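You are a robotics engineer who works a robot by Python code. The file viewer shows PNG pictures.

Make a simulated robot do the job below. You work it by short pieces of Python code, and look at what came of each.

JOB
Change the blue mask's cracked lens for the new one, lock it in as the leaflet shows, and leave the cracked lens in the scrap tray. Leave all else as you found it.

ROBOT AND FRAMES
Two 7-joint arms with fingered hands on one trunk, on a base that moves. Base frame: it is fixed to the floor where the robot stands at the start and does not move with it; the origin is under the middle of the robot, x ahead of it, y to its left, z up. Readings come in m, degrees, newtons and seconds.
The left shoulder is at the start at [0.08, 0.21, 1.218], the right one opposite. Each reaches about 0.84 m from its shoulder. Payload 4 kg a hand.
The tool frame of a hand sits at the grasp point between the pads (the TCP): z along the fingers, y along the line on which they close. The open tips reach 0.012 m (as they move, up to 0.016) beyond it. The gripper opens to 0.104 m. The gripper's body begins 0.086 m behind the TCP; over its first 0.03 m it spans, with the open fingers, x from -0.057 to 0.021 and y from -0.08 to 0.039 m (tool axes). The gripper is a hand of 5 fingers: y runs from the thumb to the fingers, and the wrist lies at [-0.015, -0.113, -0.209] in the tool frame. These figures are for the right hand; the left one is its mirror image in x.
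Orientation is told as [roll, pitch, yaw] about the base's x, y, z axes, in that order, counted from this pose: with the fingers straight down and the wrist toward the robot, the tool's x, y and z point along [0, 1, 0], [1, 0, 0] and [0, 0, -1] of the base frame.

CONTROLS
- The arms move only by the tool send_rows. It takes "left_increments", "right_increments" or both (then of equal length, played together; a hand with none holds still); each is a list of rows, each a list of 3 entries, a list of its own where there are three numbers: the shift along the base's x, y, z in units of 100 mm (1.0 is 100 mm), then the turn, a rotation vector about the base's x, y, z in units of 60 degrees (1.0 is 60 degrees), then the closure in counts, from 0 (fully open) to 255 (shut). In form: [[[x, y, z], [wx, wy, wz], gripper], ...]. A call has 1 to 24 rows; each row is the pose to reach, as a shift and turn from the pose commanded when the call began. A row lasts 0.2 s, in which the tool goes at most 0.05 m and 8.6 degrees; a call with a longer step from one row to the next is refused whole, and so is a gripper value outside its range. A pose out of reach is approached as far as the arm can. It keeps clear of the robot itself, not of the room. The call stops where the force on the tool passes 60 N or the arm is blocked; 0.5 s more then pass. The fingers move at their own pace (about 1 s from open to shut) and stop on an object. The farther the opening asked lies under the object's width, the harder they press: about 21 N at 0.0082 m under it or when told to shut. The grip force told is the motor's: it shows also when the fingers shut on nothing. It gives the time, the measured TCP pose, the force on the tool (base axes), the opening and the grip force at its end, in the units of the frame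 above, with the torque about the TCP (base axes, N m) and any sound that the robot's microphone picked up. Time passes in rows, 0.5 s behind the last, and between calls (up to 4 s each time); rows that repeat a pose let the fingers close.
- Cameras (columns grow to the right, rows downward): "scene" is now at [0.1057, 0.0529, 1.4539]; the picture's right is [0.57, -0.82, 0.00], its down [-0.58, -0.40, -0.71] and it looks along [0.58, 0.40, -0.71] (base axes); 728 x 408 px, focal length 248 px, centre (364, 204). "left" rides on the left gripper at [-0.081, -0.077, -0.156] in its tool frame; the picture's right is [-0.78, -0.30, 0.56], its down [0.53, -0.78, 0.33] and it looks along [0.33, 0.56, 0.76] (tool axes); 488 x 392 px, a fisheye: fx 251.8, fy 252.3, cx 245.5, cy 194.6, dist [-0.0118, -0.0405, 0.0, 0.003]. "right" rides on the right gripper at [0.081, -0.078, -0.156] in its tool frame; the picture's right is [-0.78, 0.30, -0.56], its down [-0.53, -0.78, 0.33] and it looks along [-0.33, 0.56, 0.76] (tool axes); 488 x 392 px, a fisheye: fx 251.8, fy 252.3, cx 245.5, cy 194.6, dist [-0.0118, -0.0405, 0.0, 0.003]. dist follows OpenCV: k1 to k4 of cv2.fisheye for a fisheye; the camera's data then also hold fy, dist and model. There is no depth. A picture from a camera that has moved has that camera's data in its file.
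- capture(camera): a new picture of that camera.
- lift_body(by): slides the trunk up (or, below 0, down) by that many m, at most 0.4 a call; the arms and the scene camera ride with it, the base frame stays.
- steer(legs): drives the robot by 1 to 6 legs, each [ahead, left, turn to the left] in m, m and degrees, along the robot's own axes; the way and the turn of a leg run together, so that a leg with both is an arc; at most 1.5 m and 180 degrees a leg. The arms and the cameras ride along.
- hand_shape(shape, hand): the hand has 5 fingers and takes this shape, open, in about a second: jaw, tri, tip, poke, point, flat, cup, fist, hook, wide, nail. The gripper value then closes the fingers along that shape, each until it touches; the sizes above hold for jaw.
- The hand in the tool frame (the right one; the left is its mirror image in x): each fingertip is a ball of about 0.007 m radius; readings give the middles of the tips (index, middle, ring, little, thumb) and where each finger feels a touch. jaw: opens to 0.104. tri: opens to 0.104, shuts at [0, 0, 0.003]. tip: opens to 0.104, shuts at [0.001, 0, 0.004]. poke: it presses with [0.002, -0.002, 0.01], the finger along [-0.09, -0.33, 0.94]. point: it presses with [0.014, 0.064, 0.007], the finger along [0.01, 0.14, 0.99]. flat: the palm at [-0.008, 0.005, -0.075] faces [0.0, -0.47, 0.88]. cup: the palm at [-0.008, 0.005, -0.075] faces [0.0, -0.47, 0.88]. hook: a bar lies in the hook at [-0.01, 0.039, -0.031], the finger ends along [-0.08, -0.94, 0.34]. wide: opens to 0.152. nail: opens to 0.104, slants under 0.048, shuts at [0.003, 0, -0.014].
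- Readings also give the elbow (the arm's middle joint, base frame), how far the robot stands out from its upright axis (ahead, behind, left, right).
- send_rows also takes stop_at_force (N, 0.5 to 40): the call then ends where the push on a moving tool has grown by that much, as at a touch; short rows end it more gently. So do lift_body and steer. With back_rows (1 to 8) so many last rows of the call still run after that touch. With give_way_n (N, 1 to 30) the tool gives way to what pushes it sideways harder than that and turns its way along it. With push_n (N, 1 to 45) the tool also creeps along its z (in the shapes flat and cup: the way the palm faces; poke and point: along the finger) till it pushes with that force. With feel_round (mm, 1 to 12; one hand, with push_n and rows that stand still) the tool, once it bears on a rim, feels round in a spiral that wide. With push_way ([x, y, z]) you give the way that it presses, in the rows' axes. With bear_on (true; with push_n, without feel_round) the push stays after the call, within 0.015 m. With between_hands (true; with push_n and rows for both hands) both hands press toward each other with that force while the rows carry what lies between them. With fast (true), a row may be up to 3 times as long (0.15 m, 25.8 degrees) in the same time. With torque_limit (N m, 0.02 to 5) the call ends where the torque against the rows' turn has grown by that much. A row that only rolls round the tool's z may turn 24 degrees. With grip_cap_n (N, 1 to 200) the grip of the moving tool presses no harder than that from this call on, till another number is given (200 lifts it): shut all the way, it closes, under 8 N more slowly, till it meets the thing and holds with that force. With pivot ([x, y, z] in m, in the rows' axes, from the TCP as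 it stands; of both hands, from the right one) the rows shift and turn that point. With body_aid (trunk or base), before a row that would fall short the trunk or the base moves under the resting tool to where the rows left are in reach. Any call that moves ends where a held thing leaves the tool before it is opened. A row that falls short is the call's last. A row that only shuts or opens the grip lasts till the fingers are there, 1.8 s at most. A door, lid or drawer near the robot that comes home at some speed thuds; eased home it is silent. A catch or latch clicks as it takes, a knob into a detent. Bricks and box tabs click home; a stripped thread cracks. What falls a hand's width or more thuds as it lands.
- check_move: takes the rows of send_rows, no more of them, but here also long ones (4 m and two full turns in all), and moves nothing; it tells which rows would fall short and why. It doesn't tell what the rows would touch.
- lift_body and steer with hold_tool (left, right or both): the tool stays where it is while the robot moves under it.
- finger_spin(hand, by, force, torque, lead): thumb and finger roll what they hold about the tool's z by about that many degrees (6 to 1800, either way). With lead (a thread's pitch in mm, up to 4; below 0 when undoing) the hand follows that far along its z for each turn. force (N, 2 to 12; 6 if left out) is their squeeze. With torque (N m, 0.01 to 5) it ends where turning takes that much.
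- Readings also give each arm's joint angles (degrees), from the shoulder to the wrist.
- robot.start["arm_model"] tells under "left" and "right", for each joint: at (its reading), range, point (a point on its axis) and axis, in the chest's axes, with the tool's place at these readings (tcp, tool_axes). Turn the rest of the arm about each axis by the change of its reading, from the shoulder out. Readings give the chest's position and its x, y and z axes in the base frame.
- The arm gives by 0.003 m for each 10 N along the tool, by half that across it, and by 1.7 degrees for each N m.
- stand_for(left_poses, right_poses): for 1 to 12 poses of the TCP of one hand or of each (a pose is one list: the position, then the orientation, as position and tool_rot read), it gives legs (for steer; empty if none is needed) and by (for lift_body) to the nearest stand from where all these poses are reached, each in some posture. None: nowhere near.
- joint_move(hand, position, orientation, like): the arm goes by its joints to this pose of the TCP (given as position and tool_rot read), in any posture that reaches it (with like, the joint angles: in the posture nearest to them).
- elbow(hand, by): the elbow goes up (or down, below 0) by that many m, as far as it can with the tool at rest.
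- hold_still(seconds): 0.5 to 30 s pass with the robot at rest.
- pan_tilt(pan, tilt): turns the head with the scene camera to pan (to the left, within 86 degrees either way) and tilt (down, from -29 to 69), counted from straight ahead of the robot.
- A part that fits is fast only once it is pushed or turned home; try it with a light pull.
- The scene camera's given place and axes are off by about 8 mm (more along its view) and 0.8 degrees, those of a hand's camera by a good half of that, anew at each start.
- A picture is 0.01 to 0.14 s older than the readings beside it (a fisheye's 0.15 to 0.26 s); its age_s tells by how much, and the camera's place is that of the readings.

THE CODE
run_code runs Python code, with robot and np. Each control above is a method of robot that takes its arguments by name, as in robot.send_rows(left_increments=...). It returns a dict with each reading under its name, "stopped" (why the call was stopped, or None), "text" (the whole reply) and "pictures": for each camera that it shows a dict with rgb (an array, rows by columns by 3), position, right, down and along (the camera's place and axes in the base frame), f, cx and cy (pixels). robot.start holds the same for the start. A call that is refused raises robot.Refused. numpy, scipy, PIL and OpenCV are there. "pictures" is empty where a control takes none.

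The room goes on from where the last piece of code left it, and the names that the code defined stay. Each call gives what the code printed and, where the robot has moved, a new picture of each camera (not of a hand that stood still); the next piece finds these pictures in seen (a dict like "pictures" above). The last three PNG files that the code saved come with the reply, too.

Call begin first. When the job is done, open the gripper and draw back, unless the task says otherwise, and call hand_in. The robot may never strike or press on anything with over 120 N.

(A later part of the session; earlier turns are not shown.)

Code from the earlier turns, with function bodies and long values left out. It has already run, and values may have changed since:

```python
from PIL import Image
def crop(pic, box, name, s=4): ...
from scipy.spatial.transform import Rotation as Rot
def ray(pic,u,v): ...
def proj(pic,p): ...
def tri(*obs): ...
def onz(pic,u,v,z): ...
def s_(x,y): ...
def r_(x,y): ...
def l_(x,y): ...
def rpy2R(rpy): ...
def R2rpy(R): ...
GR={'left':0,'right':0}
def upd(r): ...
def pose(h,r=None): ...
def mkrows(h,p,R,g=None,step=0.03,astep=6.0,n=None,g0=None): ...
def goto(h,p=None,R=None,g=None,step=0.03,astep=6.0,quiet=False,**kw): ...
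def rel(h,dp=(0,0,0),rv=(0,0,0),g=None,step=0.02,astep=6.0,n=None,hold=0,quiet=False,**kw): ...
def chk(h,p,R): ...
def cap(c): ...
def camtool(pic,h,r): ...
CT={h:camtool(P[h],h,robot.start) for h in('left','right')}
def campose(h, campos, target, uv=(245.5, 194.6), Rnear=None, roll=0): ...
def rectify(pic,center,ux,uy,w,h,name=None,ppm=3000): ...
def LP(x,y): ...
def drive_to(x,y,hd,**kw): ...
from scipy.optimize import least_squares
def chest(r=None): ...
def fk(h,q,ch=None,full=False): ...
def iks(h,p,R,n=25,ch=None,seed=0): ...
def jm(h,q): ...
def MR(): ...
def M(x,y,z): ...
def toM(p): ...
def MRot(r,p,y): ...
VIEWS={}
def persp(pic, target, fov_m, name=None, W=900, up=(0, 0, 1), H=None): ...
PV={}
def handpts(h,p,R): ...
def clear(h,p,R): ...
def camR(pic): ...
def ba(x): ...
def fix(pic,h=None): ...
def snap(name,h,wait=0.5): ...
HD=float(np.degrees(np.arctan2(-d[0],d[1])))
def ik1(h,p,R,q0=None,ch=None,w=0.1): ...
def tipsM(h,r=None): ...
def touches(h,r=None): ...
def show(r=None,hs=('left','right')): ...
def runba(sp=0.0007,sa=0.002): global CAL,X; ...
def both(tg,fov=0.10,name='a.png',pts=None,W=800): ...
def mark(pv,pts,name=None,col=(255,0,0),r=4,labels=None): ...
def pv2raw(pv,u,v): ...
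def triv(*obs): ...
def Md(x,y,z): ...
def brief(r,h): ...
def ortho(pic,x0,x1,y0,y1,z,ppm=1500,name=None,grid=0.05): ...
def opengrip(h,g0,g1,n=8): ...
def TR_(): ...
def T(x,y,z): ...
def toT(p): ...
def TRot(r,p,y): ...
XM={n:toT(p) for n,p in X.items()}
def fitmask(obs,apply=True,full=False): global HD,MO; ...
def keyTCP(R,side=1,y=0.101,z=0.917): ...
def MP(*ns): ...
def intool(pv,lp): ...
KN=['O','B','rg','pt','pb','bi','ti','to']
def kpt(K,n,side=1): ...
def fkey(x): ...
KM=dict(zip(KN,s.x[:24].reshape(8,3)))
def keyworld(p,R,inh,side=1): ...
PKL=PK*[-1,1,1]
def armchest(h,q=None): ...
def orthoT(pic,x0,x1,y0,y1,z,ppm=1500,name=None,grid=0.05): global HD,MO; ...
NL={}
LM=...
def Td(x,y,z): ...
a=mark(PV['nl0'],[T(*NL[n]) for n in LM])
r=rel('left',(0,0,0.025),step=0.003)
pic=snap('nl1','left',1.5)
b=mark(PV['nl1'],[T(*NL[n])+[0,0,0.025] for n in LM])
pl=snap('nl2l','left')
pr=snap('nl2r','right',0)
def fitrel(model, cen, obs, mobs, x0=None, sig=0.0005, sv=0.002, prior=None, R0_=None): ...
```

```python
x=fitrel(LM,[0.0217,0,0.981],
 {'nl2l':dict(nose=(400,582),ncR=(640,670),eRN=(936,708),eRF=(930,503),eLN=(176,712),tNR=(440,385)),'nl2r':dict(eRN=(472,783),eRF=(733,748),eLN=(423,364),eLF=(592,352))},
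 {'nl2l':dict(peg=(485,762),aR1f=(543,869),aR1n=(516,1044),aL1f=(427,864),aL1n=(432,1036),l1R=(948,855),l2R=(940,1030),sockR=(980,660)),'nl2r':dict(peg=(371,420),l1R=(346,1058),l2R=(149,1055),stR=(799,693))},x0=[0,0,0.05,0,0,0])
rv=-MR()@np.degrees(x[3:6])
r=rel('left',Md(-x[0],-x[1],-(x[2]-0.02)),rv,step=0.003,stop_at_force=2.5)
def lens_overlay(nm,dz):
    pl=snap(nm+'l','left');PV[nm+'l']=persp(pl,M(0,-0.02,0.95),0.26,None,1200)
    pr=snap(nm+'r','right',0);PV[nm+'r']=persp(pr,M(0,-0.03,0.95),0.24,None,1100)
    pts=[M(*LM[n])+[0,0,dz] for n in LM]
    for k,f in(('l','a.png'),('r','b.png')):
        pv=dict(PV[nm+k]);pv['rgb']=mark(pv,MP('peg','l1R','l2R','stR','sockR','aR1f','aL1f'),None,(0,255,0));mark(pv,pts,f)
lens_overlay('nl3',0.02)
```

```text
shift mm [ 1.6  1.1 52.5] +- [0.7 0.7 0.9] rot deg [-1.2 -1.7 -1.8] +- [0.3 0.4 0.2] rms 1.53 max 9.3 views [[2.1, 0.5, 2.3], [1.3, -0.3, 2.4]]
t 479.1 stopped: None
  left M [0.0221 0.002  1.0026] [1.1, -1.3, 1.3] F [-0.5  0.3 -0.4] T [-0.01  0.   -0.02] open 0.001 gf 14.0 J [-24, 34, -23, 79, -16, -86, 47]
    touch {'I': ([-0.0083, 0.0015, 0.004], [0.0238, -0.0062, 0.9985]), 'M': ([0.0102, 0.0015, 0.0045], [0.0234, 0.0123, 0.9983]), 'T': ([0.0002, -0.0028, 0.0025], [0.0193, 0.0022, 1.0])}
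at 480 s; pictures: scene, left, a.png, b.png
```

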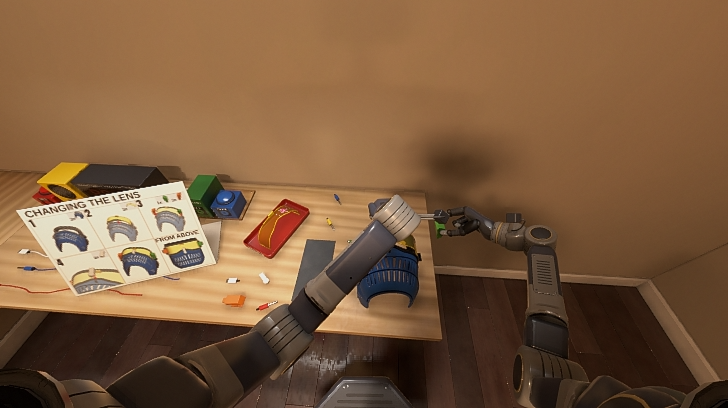

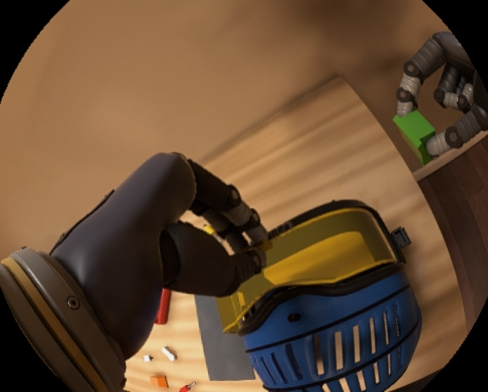

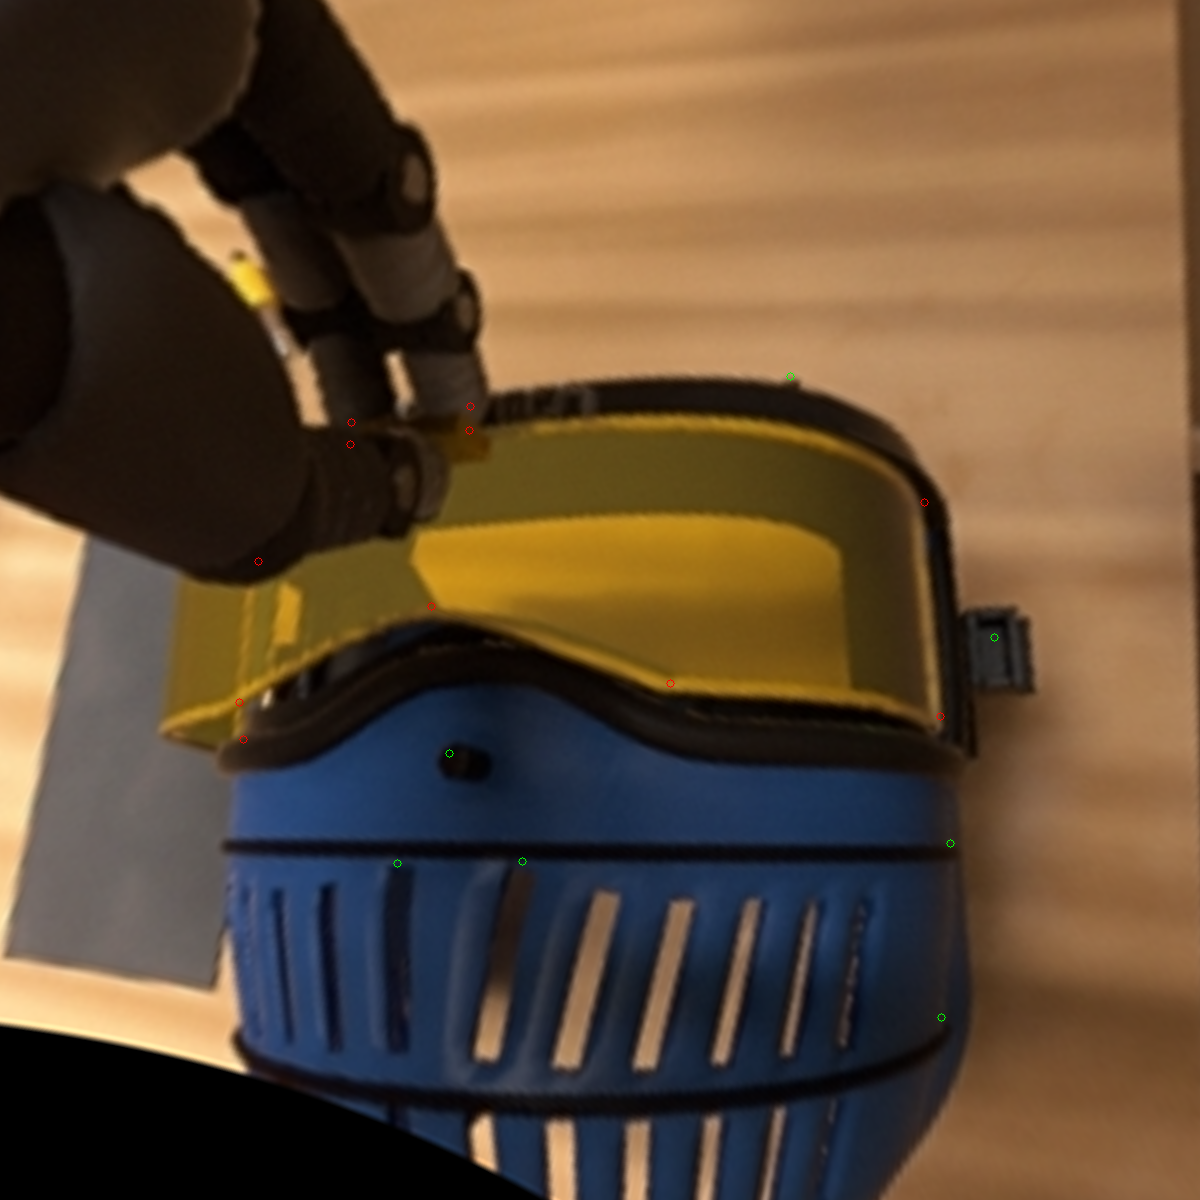

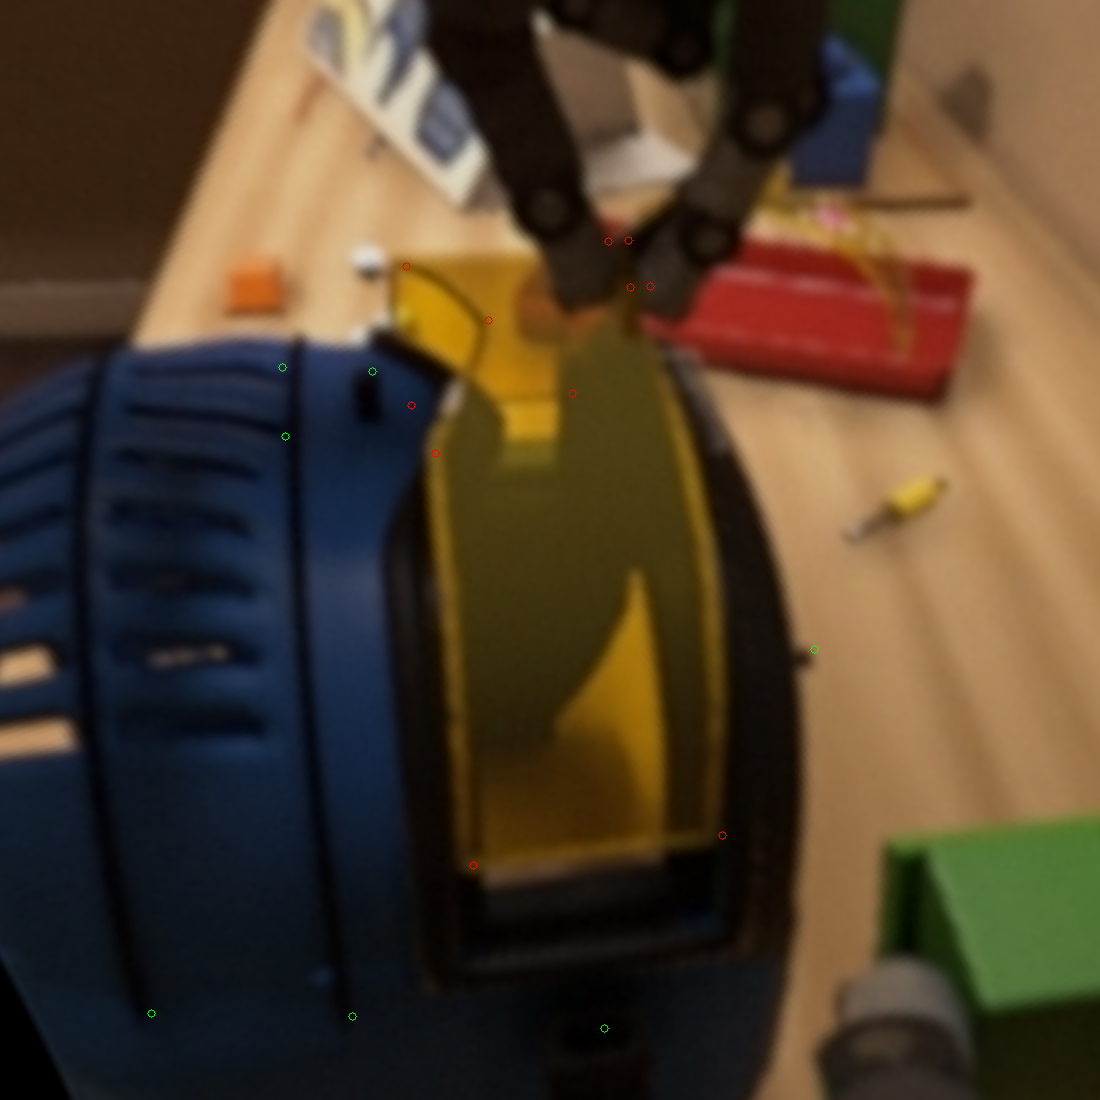

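```python
for i in range(13):
    r=rel('left',(0,0,-0.003 if i<4 else -0.001),hold=3,quiet=True);f=brief(r,'left')
    if np.linalg.norm(f)>2.5 or r['stopped'] or 'heard' in r: break
print(touches('left'))
lens_overlay('nl4',0.0)
```

```text
M [0.0202 0.0016 1.    ] F [ 0.   0.1 -0.3] T [-0.01  0.01 -0.04] open 0.0009 gf 13.5 | other [ 0.0453 -0.1665  0.9681] [-0.2  0.  -0.1]  
M [0.0212 0.0018 0.9979] F [-0.1  0.3 -0.4] T [ 0.03  0.04 -0.05] open 0.0011 gf 13.9 | other [ 0.0452 -0.1664  0.9681] [ 0.1  0.2 -0.2]  
M [0.021  0.0013 0.9951] F [ 0.1  0.  -0.2] T [-0.04 -0.03 -0.01] open 0.002 gf 13.6 | other [ 0.0452 -0.1664  0.9681] [-0.  -0.1 -0.2]  
M [0.021  0.0016 0.9914] F [ 0.1 -0.3 -0.4] T [-0.02  0.01 -0.02] open 0.002 gf 14.4 | other [ 0.0453 -0.1665  0.9681] [-0.1 -0.3  0. ]  
M [0.0216 0.0008 0.991 ] F [ 0.1 -0.2 -0.2] T [-0.03 -0.   -0.03] open 0.002 gf 14.0 | other [ 0.0453 -0.1665  0.9681] [-0.2 -0.1 -0. ]  
M [0.0205 0.0021 0.9895] F [ 0.1 -0.5 -0.2] T [-0.03  0.02 -0.03] open 0.0022 gf 14.6 | other [ 0.0452 -0.1664  0.9681] [ 0.1  0.  -0.5]  
M [0.0206 0.0019 0.9905] F [-0.1 -0.4 -0.2] T [-0.02 -0.01 -0.02] open 0.0022 gf 13.7 | other [ 0.0452 -0.1664  0.9681] [0.4 0.3 0. ]  
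M [0.0206 0.0019 0.9873] F [ 0.1 -0.4 -0.2] T [-0.01 -0.03 -0.03] open 0.0022 gf 14.1 | other [ 0.0452 -0.1664  0.9681] [ 0.4  0.  -0.3]  
M [0.0214 0.0013 0.9862] F [ 0.4 -0.4  0. ] T [0.   0.   0.01] open 0.0022 gf 14.2 | other [ 0.0453 -0.1665  0.9681] [-0.1  0.   0.2]  
M [0.0213 0.0013 0.9862] F [ 0.4 -0.4 -0.1] T [-0.04 -0.05 -0.05] open 0.0022 gf 14.2 | other [ 0.0452 -0.1664  0.9681] [-0.4 -0.2 -0.2]  
M [0.0202 0.0005 0.9859] F [ 0.8 -0.6  0.6] T [-0.02 -0.01 -0.03] open 0.0025 gf 13.8 | other [ 0.0453 -0.1665  0.968 ] [ 0.2 -0.2 -0.4]  
M [0.0198 0.0005 0.9856] F [ 2.  -0.3  1.4] T [ 0.01 -0.   -0.04] open 0.0016 gf 13.8 | other [ 0.0453 -0.1665  0.968 ] [ 0.3 -0.3 -0. ]  
M [0.0214 0.0012 0.9832] F [ 1.5 -0.2  2.6] T [-0.04 -0.05 -0.02] open 0.0013 gf 13.2 | other [ 0.0452 -0.1664  0.9681] [-0.3  0.4 -0.3]  
{'I': ([-0.0079, 0.0043, 0.006], [0.0261, -0.0065, 0.9771]), 'M': ([0.0094, 0.0016, 0.0026], [0.0228, 0.0107, 0.9808]), 'T': ([0.0007, -0.0024, 0.002], [0.019, 0.0018, 0.9812])}
at 492 s; pictures: scene, left, a.png, b.png
```

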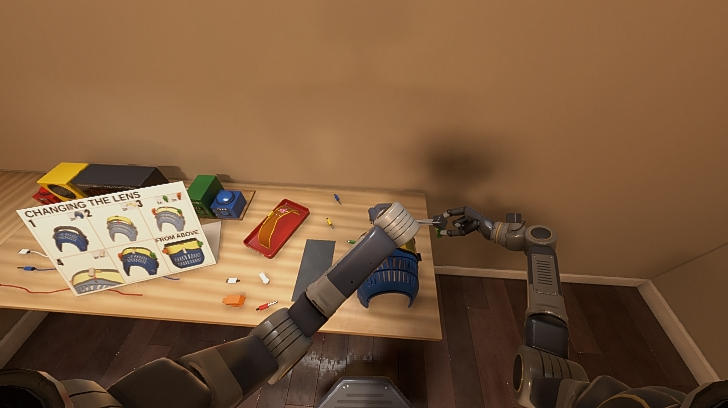

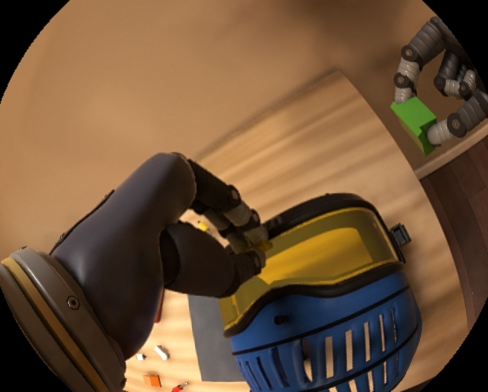

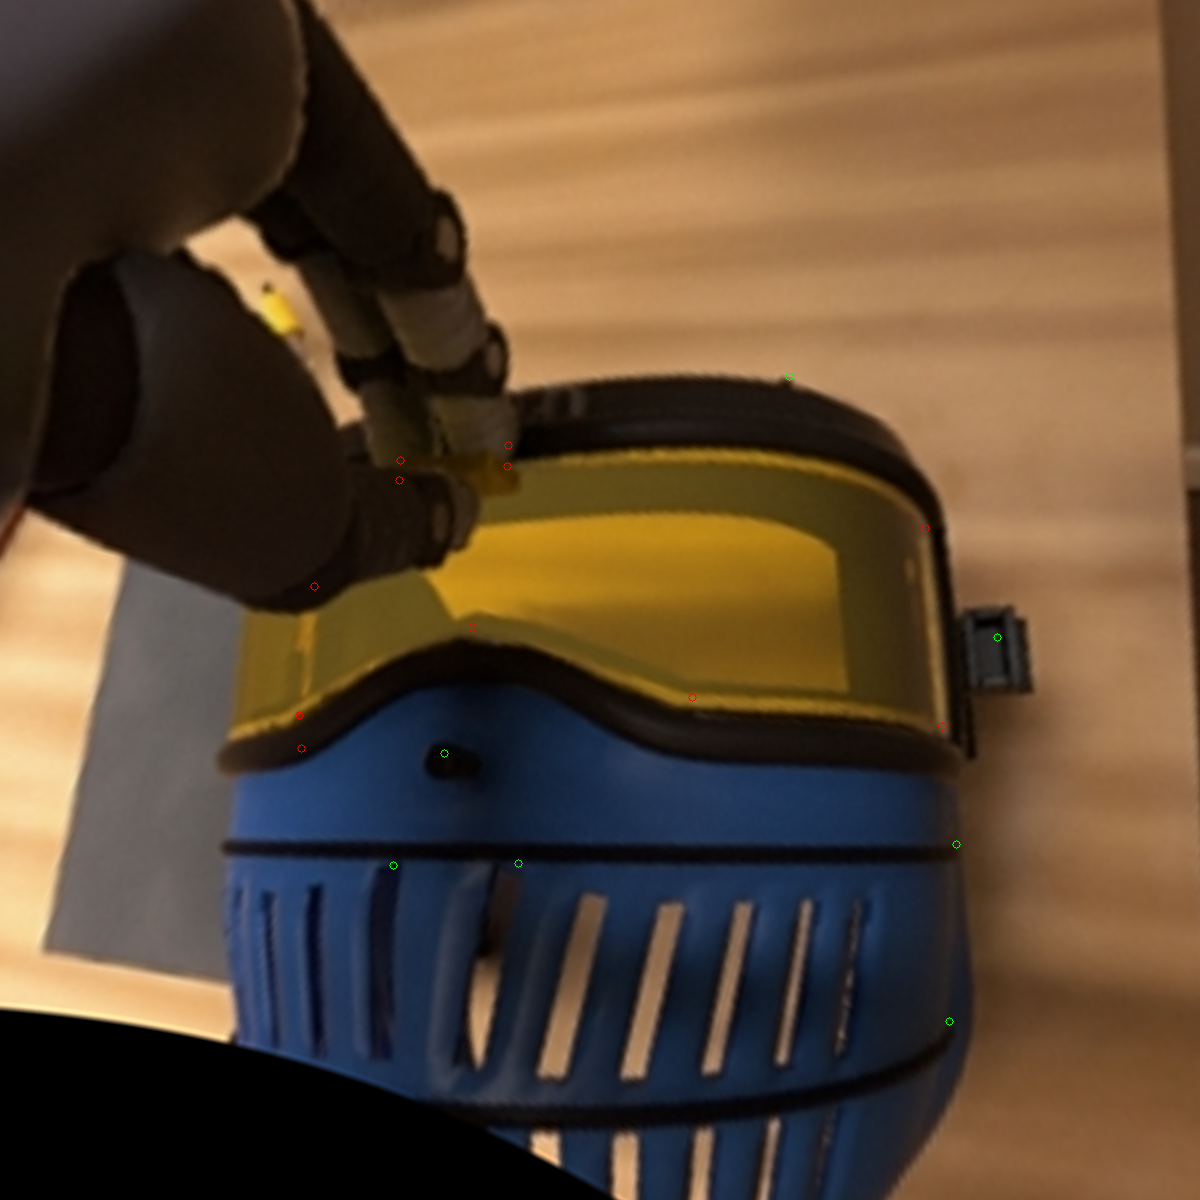

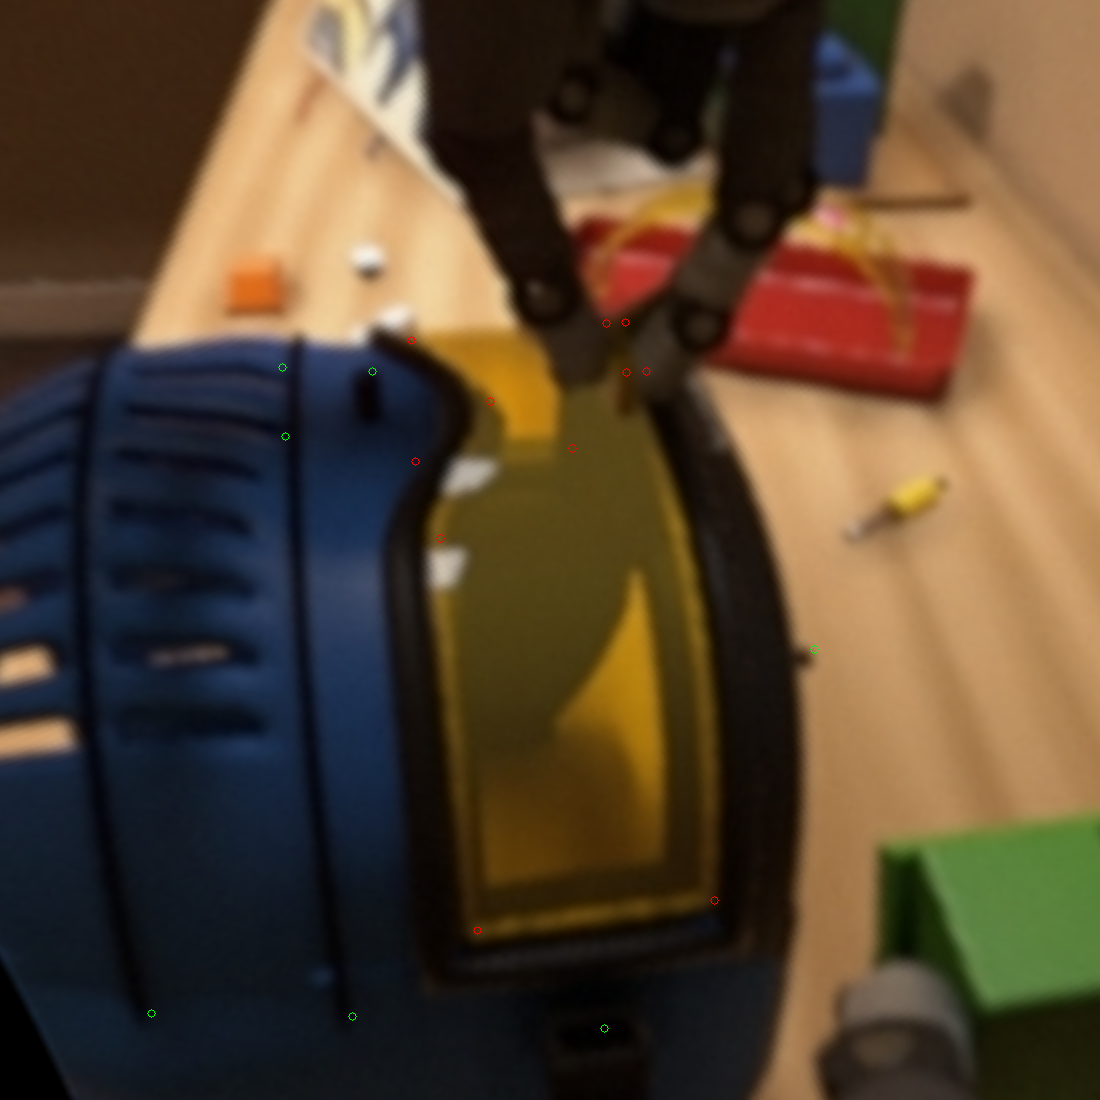

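```python
r=rel('left',Md(0.001,0,-0.0003),hold=3,quiet=True);brief(r,'left')
r=opengrip('left',250,205,8);show(r,('left',))
r=rel('left',(0,0,0.035),step=0.005,quiet=True)
goto('left',VIEWS['m6']['tp'],VIEWS['m6']['tR'],g=185);snap('m7','left')
PV['m7']=persp(VIEWS['m7'],M(-0.01,0.0,0.94),0.28,'a.png',1100)
goto('left',VIEWS['m3']['tp'],VIEWS['m3']['tR']);snap('m8','left')
PV['m8']=persp(VIEWS['m8'],M(-0.02,0.03,0.90),0.28,'b.png',1100)
```

```text
M [0.0216 0.0012 0.9831] F [ 0.7 -0.9  3. ] T [-0.08 -0.05 -0.04] open 0.0015 gf 14.1 | other [ 0.0451 -0.1666  0.9681] [ 0.1 -0.1 -0.2]  
t 495.3 stopped: None
  left M [0.0217 0.0012 0.9834] [1.2, -1.2, 1.7] F [0.2 0.2 0.4] T [-0.01  0.01 -0.03] open 0.0213 gf 0.0 J [-24, 33, -23, 77, -17, -83, 48]
   + left_mean force [0.29, -0.04, 0.23]
   + right_mean force [0.08, -0.08, -0.16]
t 498.5 stopped: None
  left M [0.0423 0.0794 1.0315] [0.3, -0.6, -0.2] F [ 0.3 -1.  -0.7] T [ 0.06 -0.02 -0.01] open 0.0288 gf 0.0 J [-14, 32, -18, 89, -11, -87, 32]
t 502.1 stopped: None
  left M [0.045  0.189  0.9784] [-5.2, 0.1, -60.2] F [-0.3  0.8  0.4] T [0.01 0.05 0.01] open 0.0288 gf 0.0 J [12, 34, -12, 74, 40, -89, -52]
at 503 s; pictures: scene, left, a.png, b.png
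```

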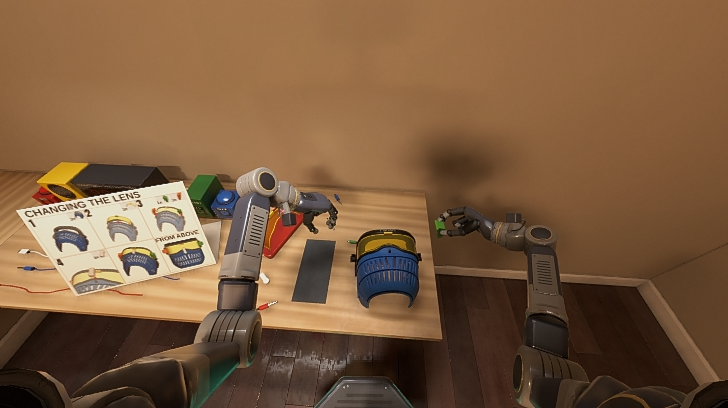

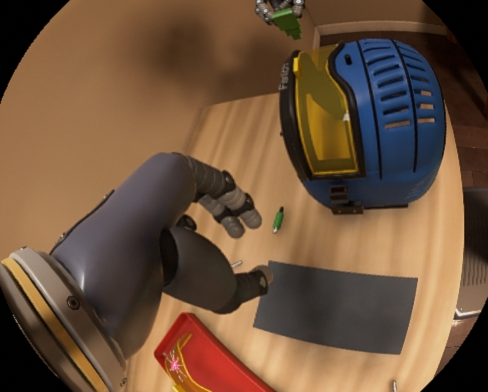

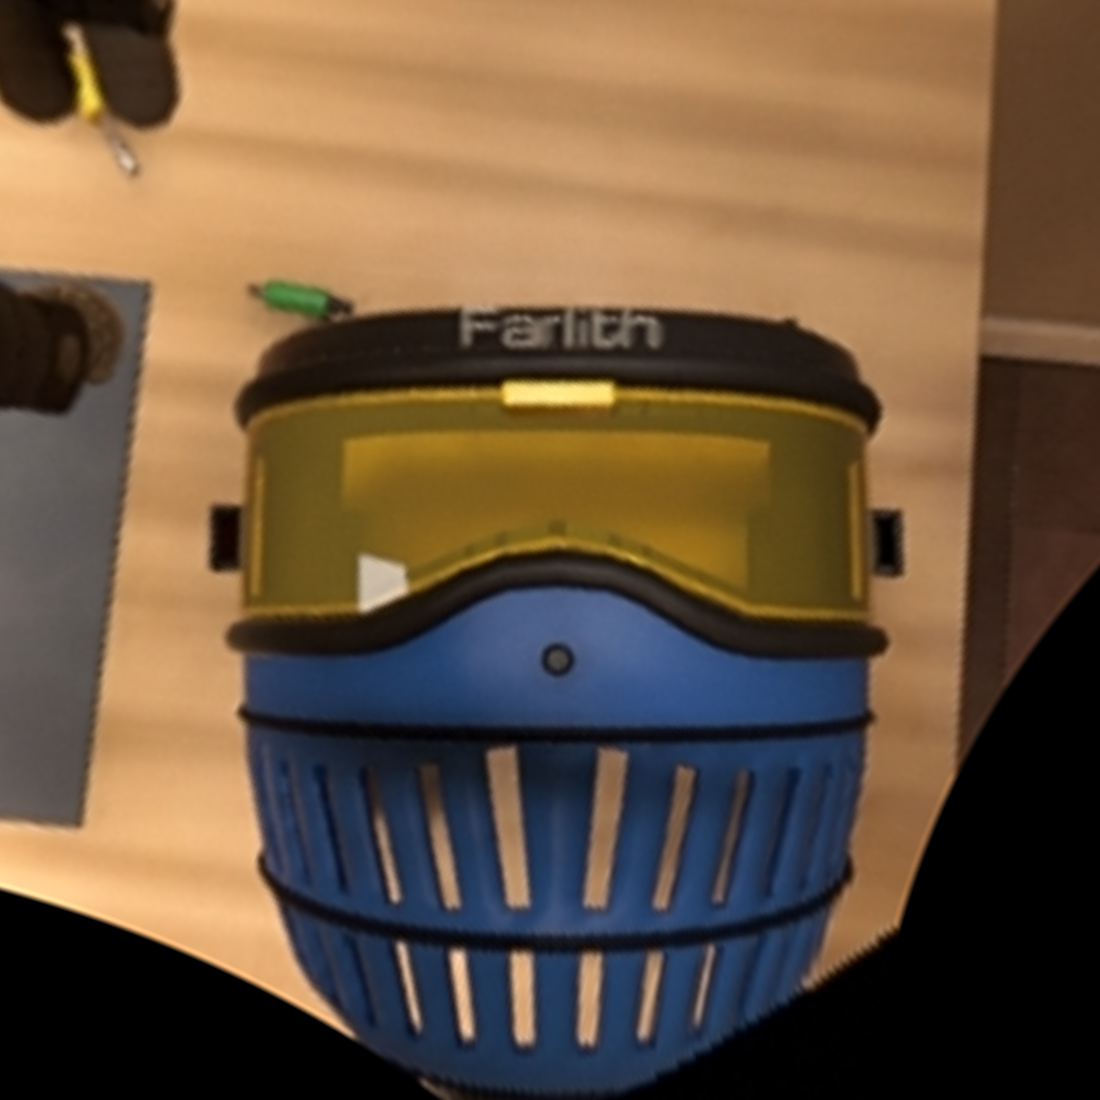

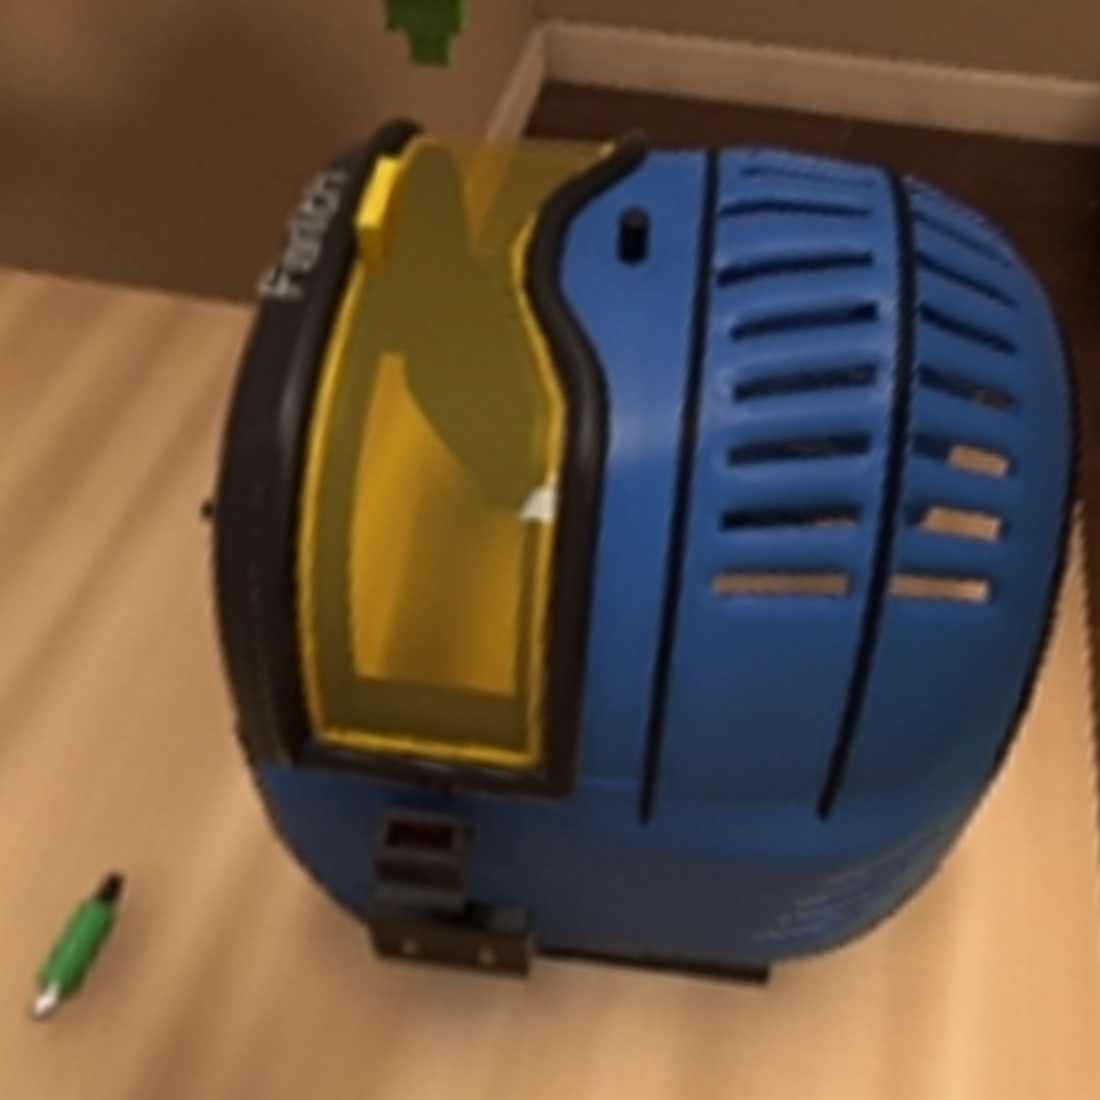

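```python
o={'m7':dict(peg=(557,659),aL1f=(503,748),aL1n=(518,907),aR1f=(612,751),aR1n=(596,907),stR=(790,322),sockL=(226,538),sockR=(887,543)),
   'm8':dict(sL1=(410,946),sL2=(486,956),fLN=(767,981),l1L=(644,823),l2L=(822,819),peg=(634,218),stL=(205,511),sockL=(422,834))}
for v in o: fitmask({v:o[v]},False)
fitmask(o)
for cp,uv,Rn in [(M(-0.19,-0.125,1.03),(370,260),MRot(0,-45,0)),(M(-0.17,-0.12,1.05),(380,280),MRot(10,-35,0)),(M(-0.15,-0.13,1.05),(400,270),MRot(25,-30,10)),(M(-0.19,-0.13,1.0),(400,230),MRot(0,-50,20))]:
    p,R=campose('left',cp,M(0,-0.105,0.89),uv,Rn);rp=R2rpy(R);rp[2]-=HD
    e,q,el=ik1('left',p,R,[0,10,-30,105,0,-40,20]);print(toM(p),rp.round(0),clear('left',p,R),e,q,armchest('left',q))
```

```text
mask in table frame [0.0008 0.0022] yaw 5.06 [] rms mm 0.57 max 1.8
mask in table frame [0.0028 0.0029] yaw 4.68 [] rms mm 0.27 max 0.8
mask in table frame [0.0017 0.0023] yaw 4.38 [] rms mm 0.76 max 2.3
[-0.0268 -0.0379  0.9794] [  2. -46.   0.] mask 0.000 minz 0.935 err 0.00 margin 47 [-45.0, 14.0, -22.0, 73.0, -79.0, -68.0, 91.0] ('elbow', [0.122, 0.175, -0.295], 'wrist', [0.243, -0.1, -0.296])
[-0.0054 -0.0383  0.9951] [  3. -44.  -2.] mask 0.000 minz 0.952 err 0.00 margin 52 [-42.0, 15.0, -20.0, 76.0, -75.0, -63.0, 84.0] ('elbow', [0.127, 0.174, -0.294], 'wrist', [0.269, -0.091, -0.274])
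[-0.0041 -0.0209  0.9902] [  5. -41.   6.] mask 0.000 minz 0.949 err 0.00 margin 43 [-51.0, 19.0, -11.0, 71.0, -74.0, -72.0, 83.0] ('elbow', [0.131, 0.149, -0.289], 'wrist', [0.274, -0.115, -0.272])
[-0.0498 -0.0067  0.956 ] [ -3. -50.  19.] mask 0.000 minz 0.909 err 0.00 margin 30 [-59.0, 16.0, -11.0, 61.0, -84.0, -85.0, 105.0] ('elbow', [0.115, 0.156, -0.293], 'wrist', [0.22, -0.121, -0.343])
at 503 s; pictures: none, as the robot has not moved
```

```python
RPL=MRot(0,-40,15);ph=M(-0.054,-0.018,0.976)-RPL@PKL
print(toM(ph+RPL@CT['left'][0]),ik1('left',ph,RPL,[-40,15,-20,76,-75,-63,84]))
goto('left',M(-0.03,0.10,1.05),MRot(0,-15,-15),quiet=True)
r=upd(robot.hand_shape(shape='poke',hand='left'));GR['left']=0
goto('left',M(-0.04,0.02,1.04),MRot(0,-25,0));print(armchest('left'))
goto('left',ph+[0,0,0.02],RPL,step=0.01,astep=3);print(armchest('left'))
```

```text
[-0.1925 -0.1371  1.0535] ('err 0.00 margin 30', [-60.0, 17.0, -9.0, 74.0, -74.0, -85.0, 89.0], [0.25, 0.39, 1.05])
t 507.8 stopped: None
  left M [-0.0395  0.0216  1.0418] [-0.4, -24.9, 0.0] F [-0.9  0.4  0.3] T [ 0.02 -0.01  0.  ] open 0.0001 gf 0.0 J [-25, 12, -31, 103, -44, -76, 54]
('elbow', [0.125, 0.198, -0.296], 'wrist', [0.266, -0.03, -0.161])
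t 510.4 stopped: None
  left M [-0.0589 -0.0166  1.0028] [0.2, -40.1, 14.8] F [-0.1  0.4  0. ] T [-0.   -0.01  0.  ] open 0.0001 gf 0.0 J [-40, 20, -37, 77, -65, -93, 88]
('elbow', [0.153, 0.162, -0.287], 'wrist', [0.222, -0.129, -0.254])
at 510 s; pictures: scene, left
```

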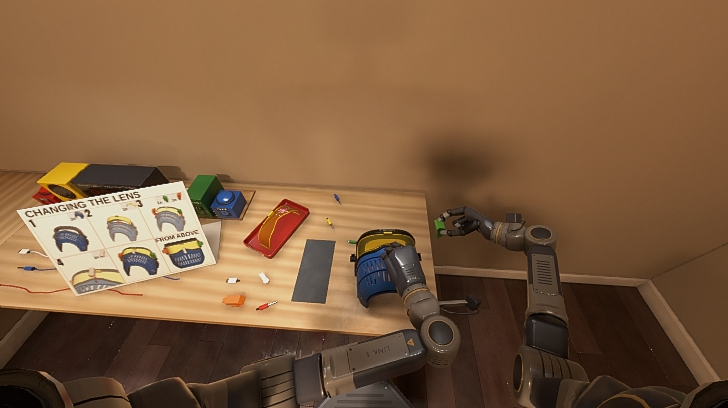

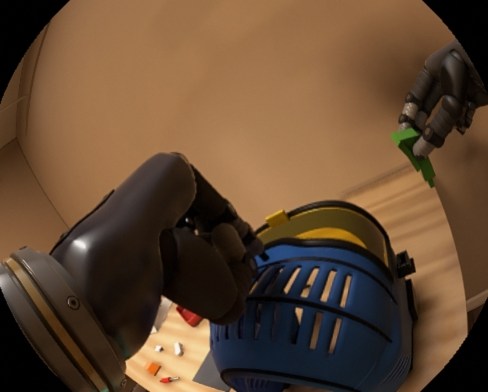

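```python
r=rel('left',Md(0.003,0,-0.028),step=0.0015,stop_at_force=3)
r=rel('left',n=6,push_n=10,push_way=[0,0,-1],bear_on=True)
RG=MRot(60,0,0)
goto('right',M(-0.002,-0.125,0.955),RG,step=0.01,quiet=True)
goto('right',M(-0.002,-0.1045,0.946),RG,step=0.004,stop_at_force=3)
def keyviews(nm,side,zc=0.905):
    pl=snap(nm+'l','left');pr=snap(nm+'r','right',0)
    own,oth=(pr,pl) if side<0 else (pl,pr);k1,k2=('r','l') if side<0 else ('l','r')
    PV[nm+k2]=persp(oth,M(0,side*0.10,zc),0.11,'a.png',1100)
    PV[nm+k1]=persp(own,M(-0.015,side*0.07,zc+0.02),0.20,'b.png',1200)
keyviews('g1',-1,0.915)
```

```text
t 514.0 stopped: stopped in row 16 (left hand): the force on the tool changed by as much as was asked; the commanded pose now l
  left M [-0.0589 -0.0182  0.985 ] [0.2, -40.1, 14.8] F [ 0.5 -0.5  0.6] T [ 0.02 -0.01  0.05] open 0.0001 gf 0.0 J [-40, 20, -37, 73, -65, -91, 91]
    touch {'I': ([-0.001, -0.0027, 0.0065], [-0.0566, -0.0186, 0.9783])}
t 515.6 stopped: None
  left M [-0.0571 -0.0174  0.9826] [-0.1, -40.5, 15.1] F [-1.5 -0.5 10. ] T [-0.   -0.04  0.03] open 0.0001 gf 0.1 J [-40, 20, -37, 72, -66, -91, 92]
    touch {'I': ([-0.0019, -0.0022, 0.006], [-0.0544, -0.0187, 0.9766])}
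   + left_mean force [0.2, -0.39, 7.74]
   + left_still pressing with 10
   + right_mean force [-0.28, -0.08, 0.16]
t 519.1 stopped: None
  right M [-0.0022 -0.1066  0.9473] [60.1, 0.0, -0.2] F [-0.5  0.  -0.4] T [0.01 0.03 0.04] open 0.0219 gf 8.1 J [44, 13, -25, 72, 73, -70, -17]
    touch {'I': ([0.0081, 0.0129, 0.0035], [0.0107, -0.0996, 0.9526]), 'M': ([-0.0088, 0.0129, 0.0036], [0.0107, -0.1079, 0.9379]), 'T': ([-0.0008, -0.013, 0.0028], [-0.0152, -0.1045, 0.9452])}
   + left_still pressing with 10
at 520 s; pictures: scene, right, left, a.png, b.png
```

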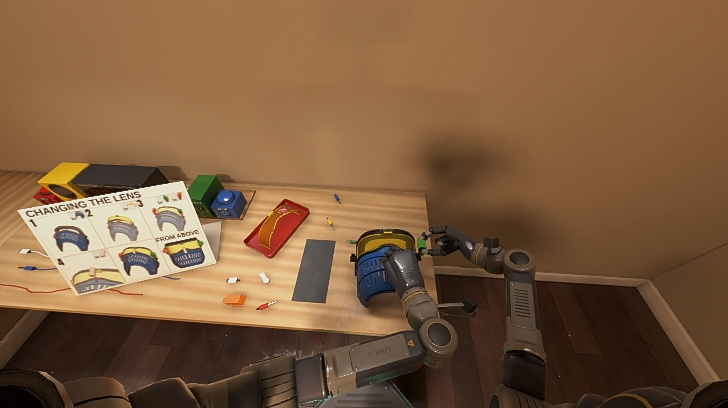

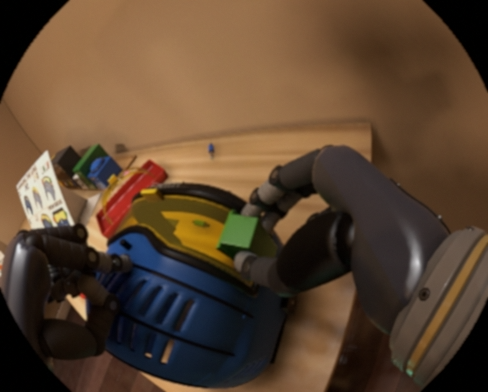

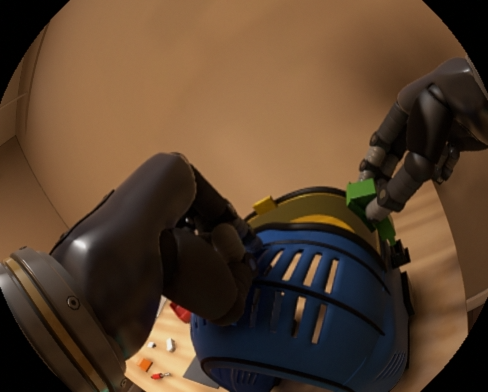

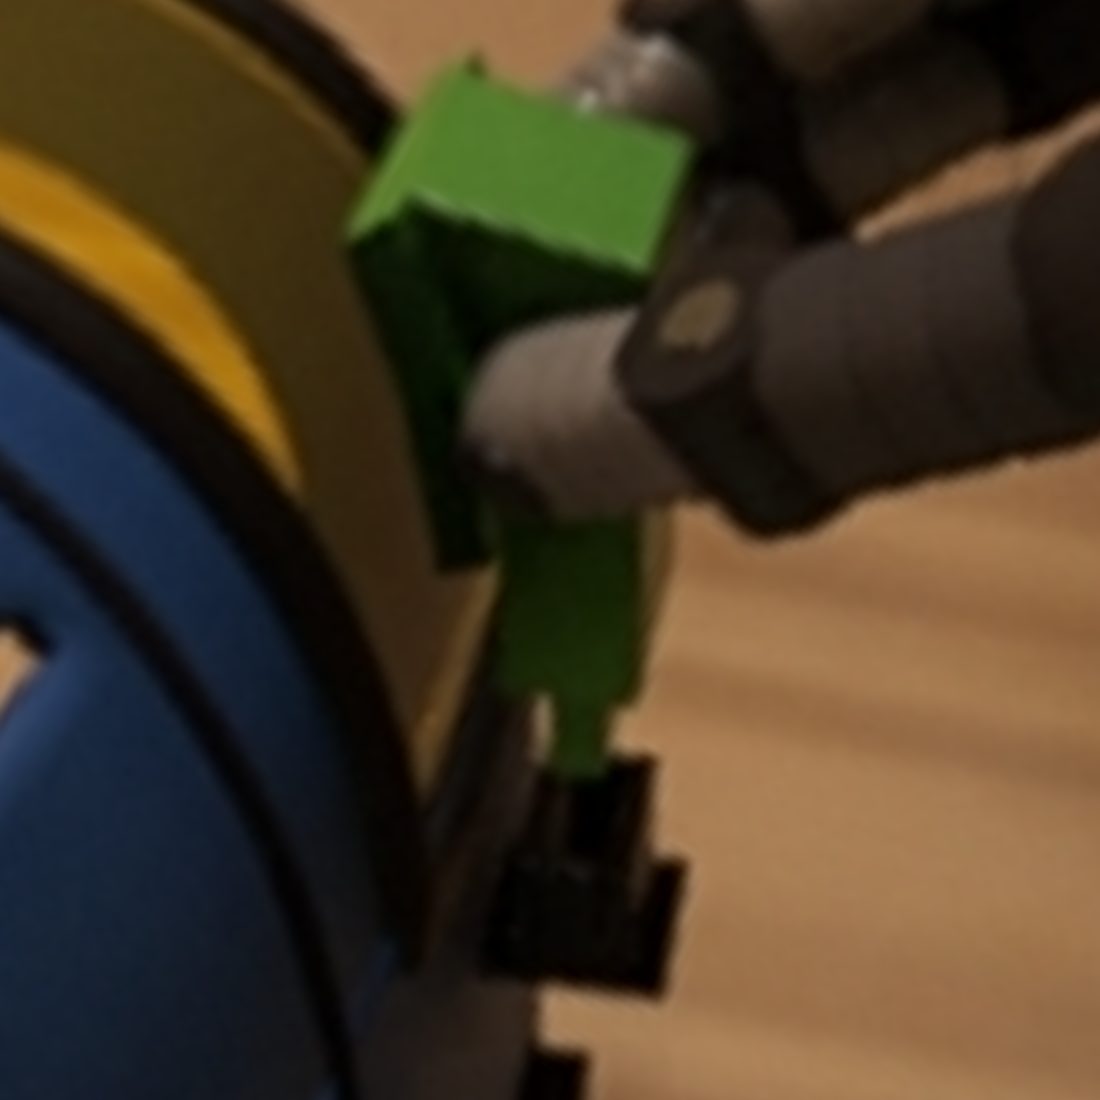

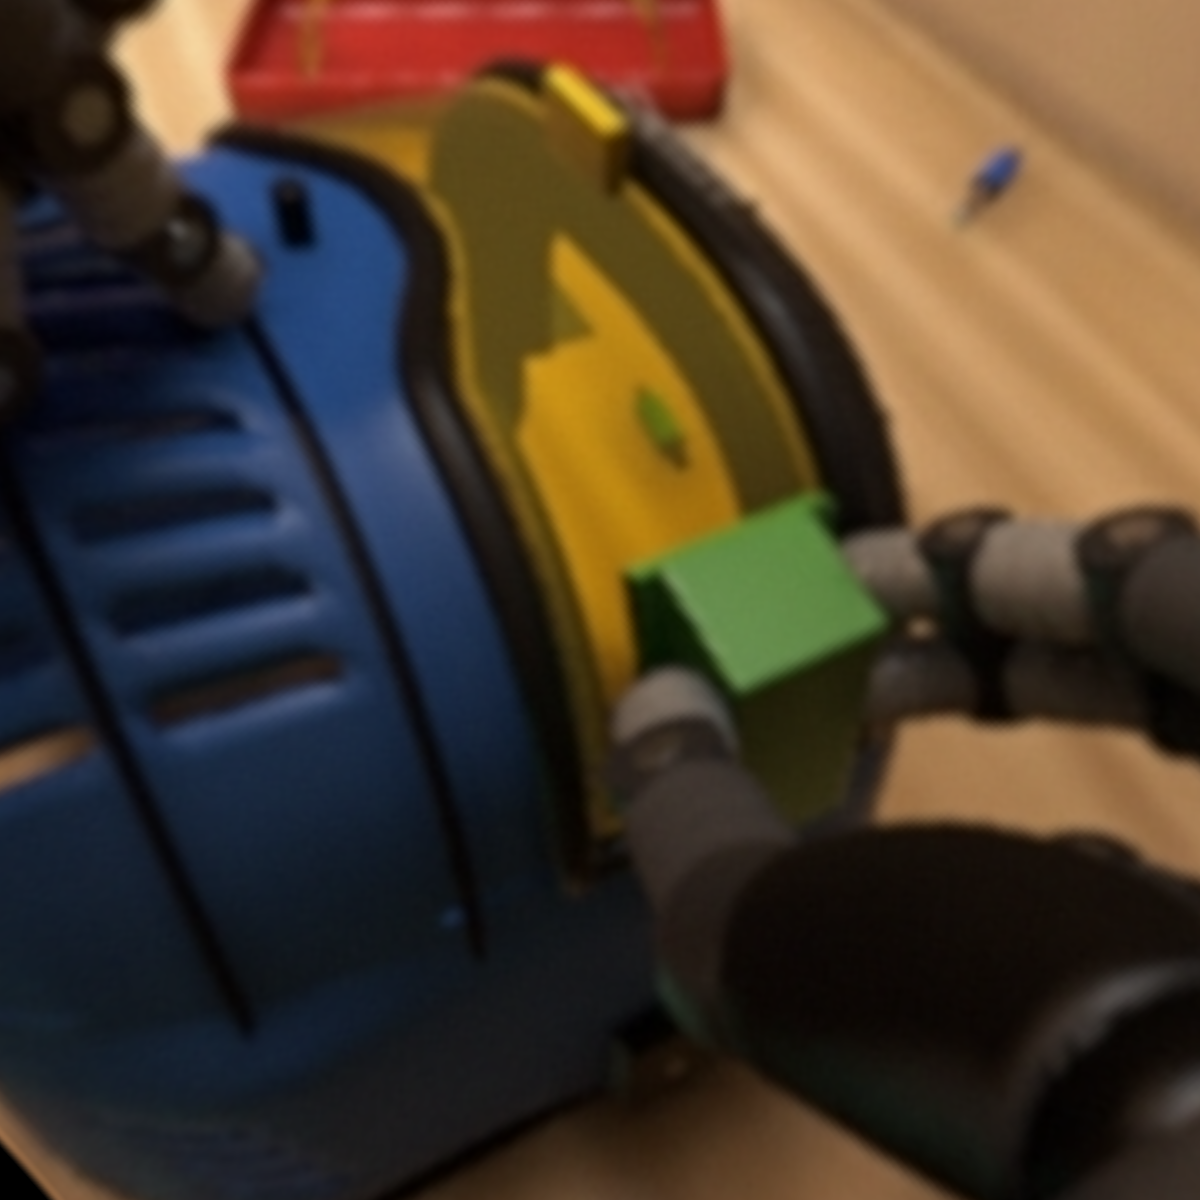

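```python
def bright(im,g=0.5): return (255*(np.asarray(im)/255.)**g).astype(np.uint8)
KMR={n+s:kpt(KM,n+s,-1) for n in KN for s in'NF'};KML={n+s:kpt(KM,n+s,1) for n in KN for s in'NF'}
x=fitrel(KMR,[0,-0.1057,0.8684],
 {'g1l':dict(ON=(650,272),OF=(697,145),ptN=(345,240),pbN=(440,572),biN=(500,692),BN=(628,706),tiN=(552,770),toN=(603,776)),'g1r':dict(OF=(888,622),ON=(741,694),rgN=(627,574),rgF=(821,491))},
 {'g1l':dict(sockR=(590,817)),'g1r':dict(peg=(289,190),l1R=(481,958),l2R=(248,1033),sR2=(677,1066))},x0=[0,0,0.027,0,0,0])
pv=persp(VIEWS['g1l'],M(0,-0.104,0.888),0.05,None,1000);PV['g1z']=pv
Image.fromarray(bright(pv['rgb'],0.45)).save('a.png')
```

```text
shift mm [-4.8  1.2 30.5] +- [1.2 0.7 1.1] rot deg [3.  0.5 2. ] +- [0.5 0.7 0.9] rms 0.66 max 2.4 views [[1.1, 0.2, 2.3], [0.2, -0.1, 1.0]]
at 520 s; pictures: a.png
```

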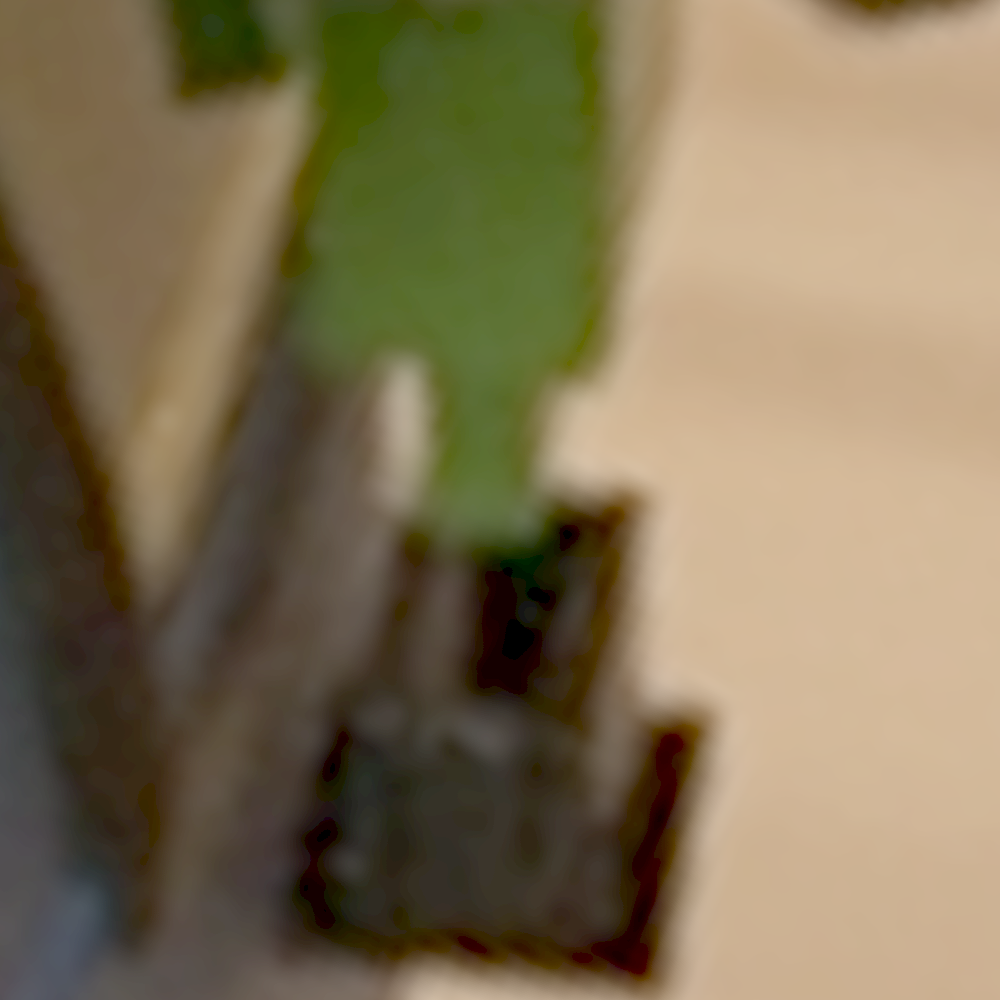

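```python
PV['gk0w']=persp(VIEWS['gk0'],M(-0.015,-0.07,0.92),0.20,'a.png',1200)
r=rel('right',Md(0.0025,0,-0.008),MR()@np.array([-2.5,0,-1.5]),step=0.002,pivot=Md(0,0,-0.05).tolist(),stop_at_force=2.5)
pl=snap('g2l','left');pr=snap('g2r','right',0)
PV['g2l']=persp(pl,M(0,-0.10,0.905),0.11,None,1100);Image.fromarray(bright(PV['g2l']['rgb'],0.6)).save('b.png')
PV['g2r']=persp(pr,M(-0.015,-0.07,0.92),0.20,'c.png',1200)
```

```text
t 521.1 stopped: None
  right M [ 0.0004 -0.1022  0.9391] [57.4, 0.1, -1.9] F [-0.1  0.8 -0.5] T [-0.    0.02 -0.03] open 0.022 gf 8.4 J [44, 12, -25, 74, 70, -68, -16]
    touch {'I': ([0.0079, 0.013, 0.0035], [0.0137, -0.0954, 0.9438]), 'M': ([-0.0089, 0.0128, 0.0046], [0.0132, -0.1035, 0.9291]), 'T': ([0.0001, -0.013, 0.0027], [-0.0125, -0.0994, 0.9378])}
   + left_still pressing with 10
at 522 s; pictures: scene, right, a.png, b.png, c.png
```

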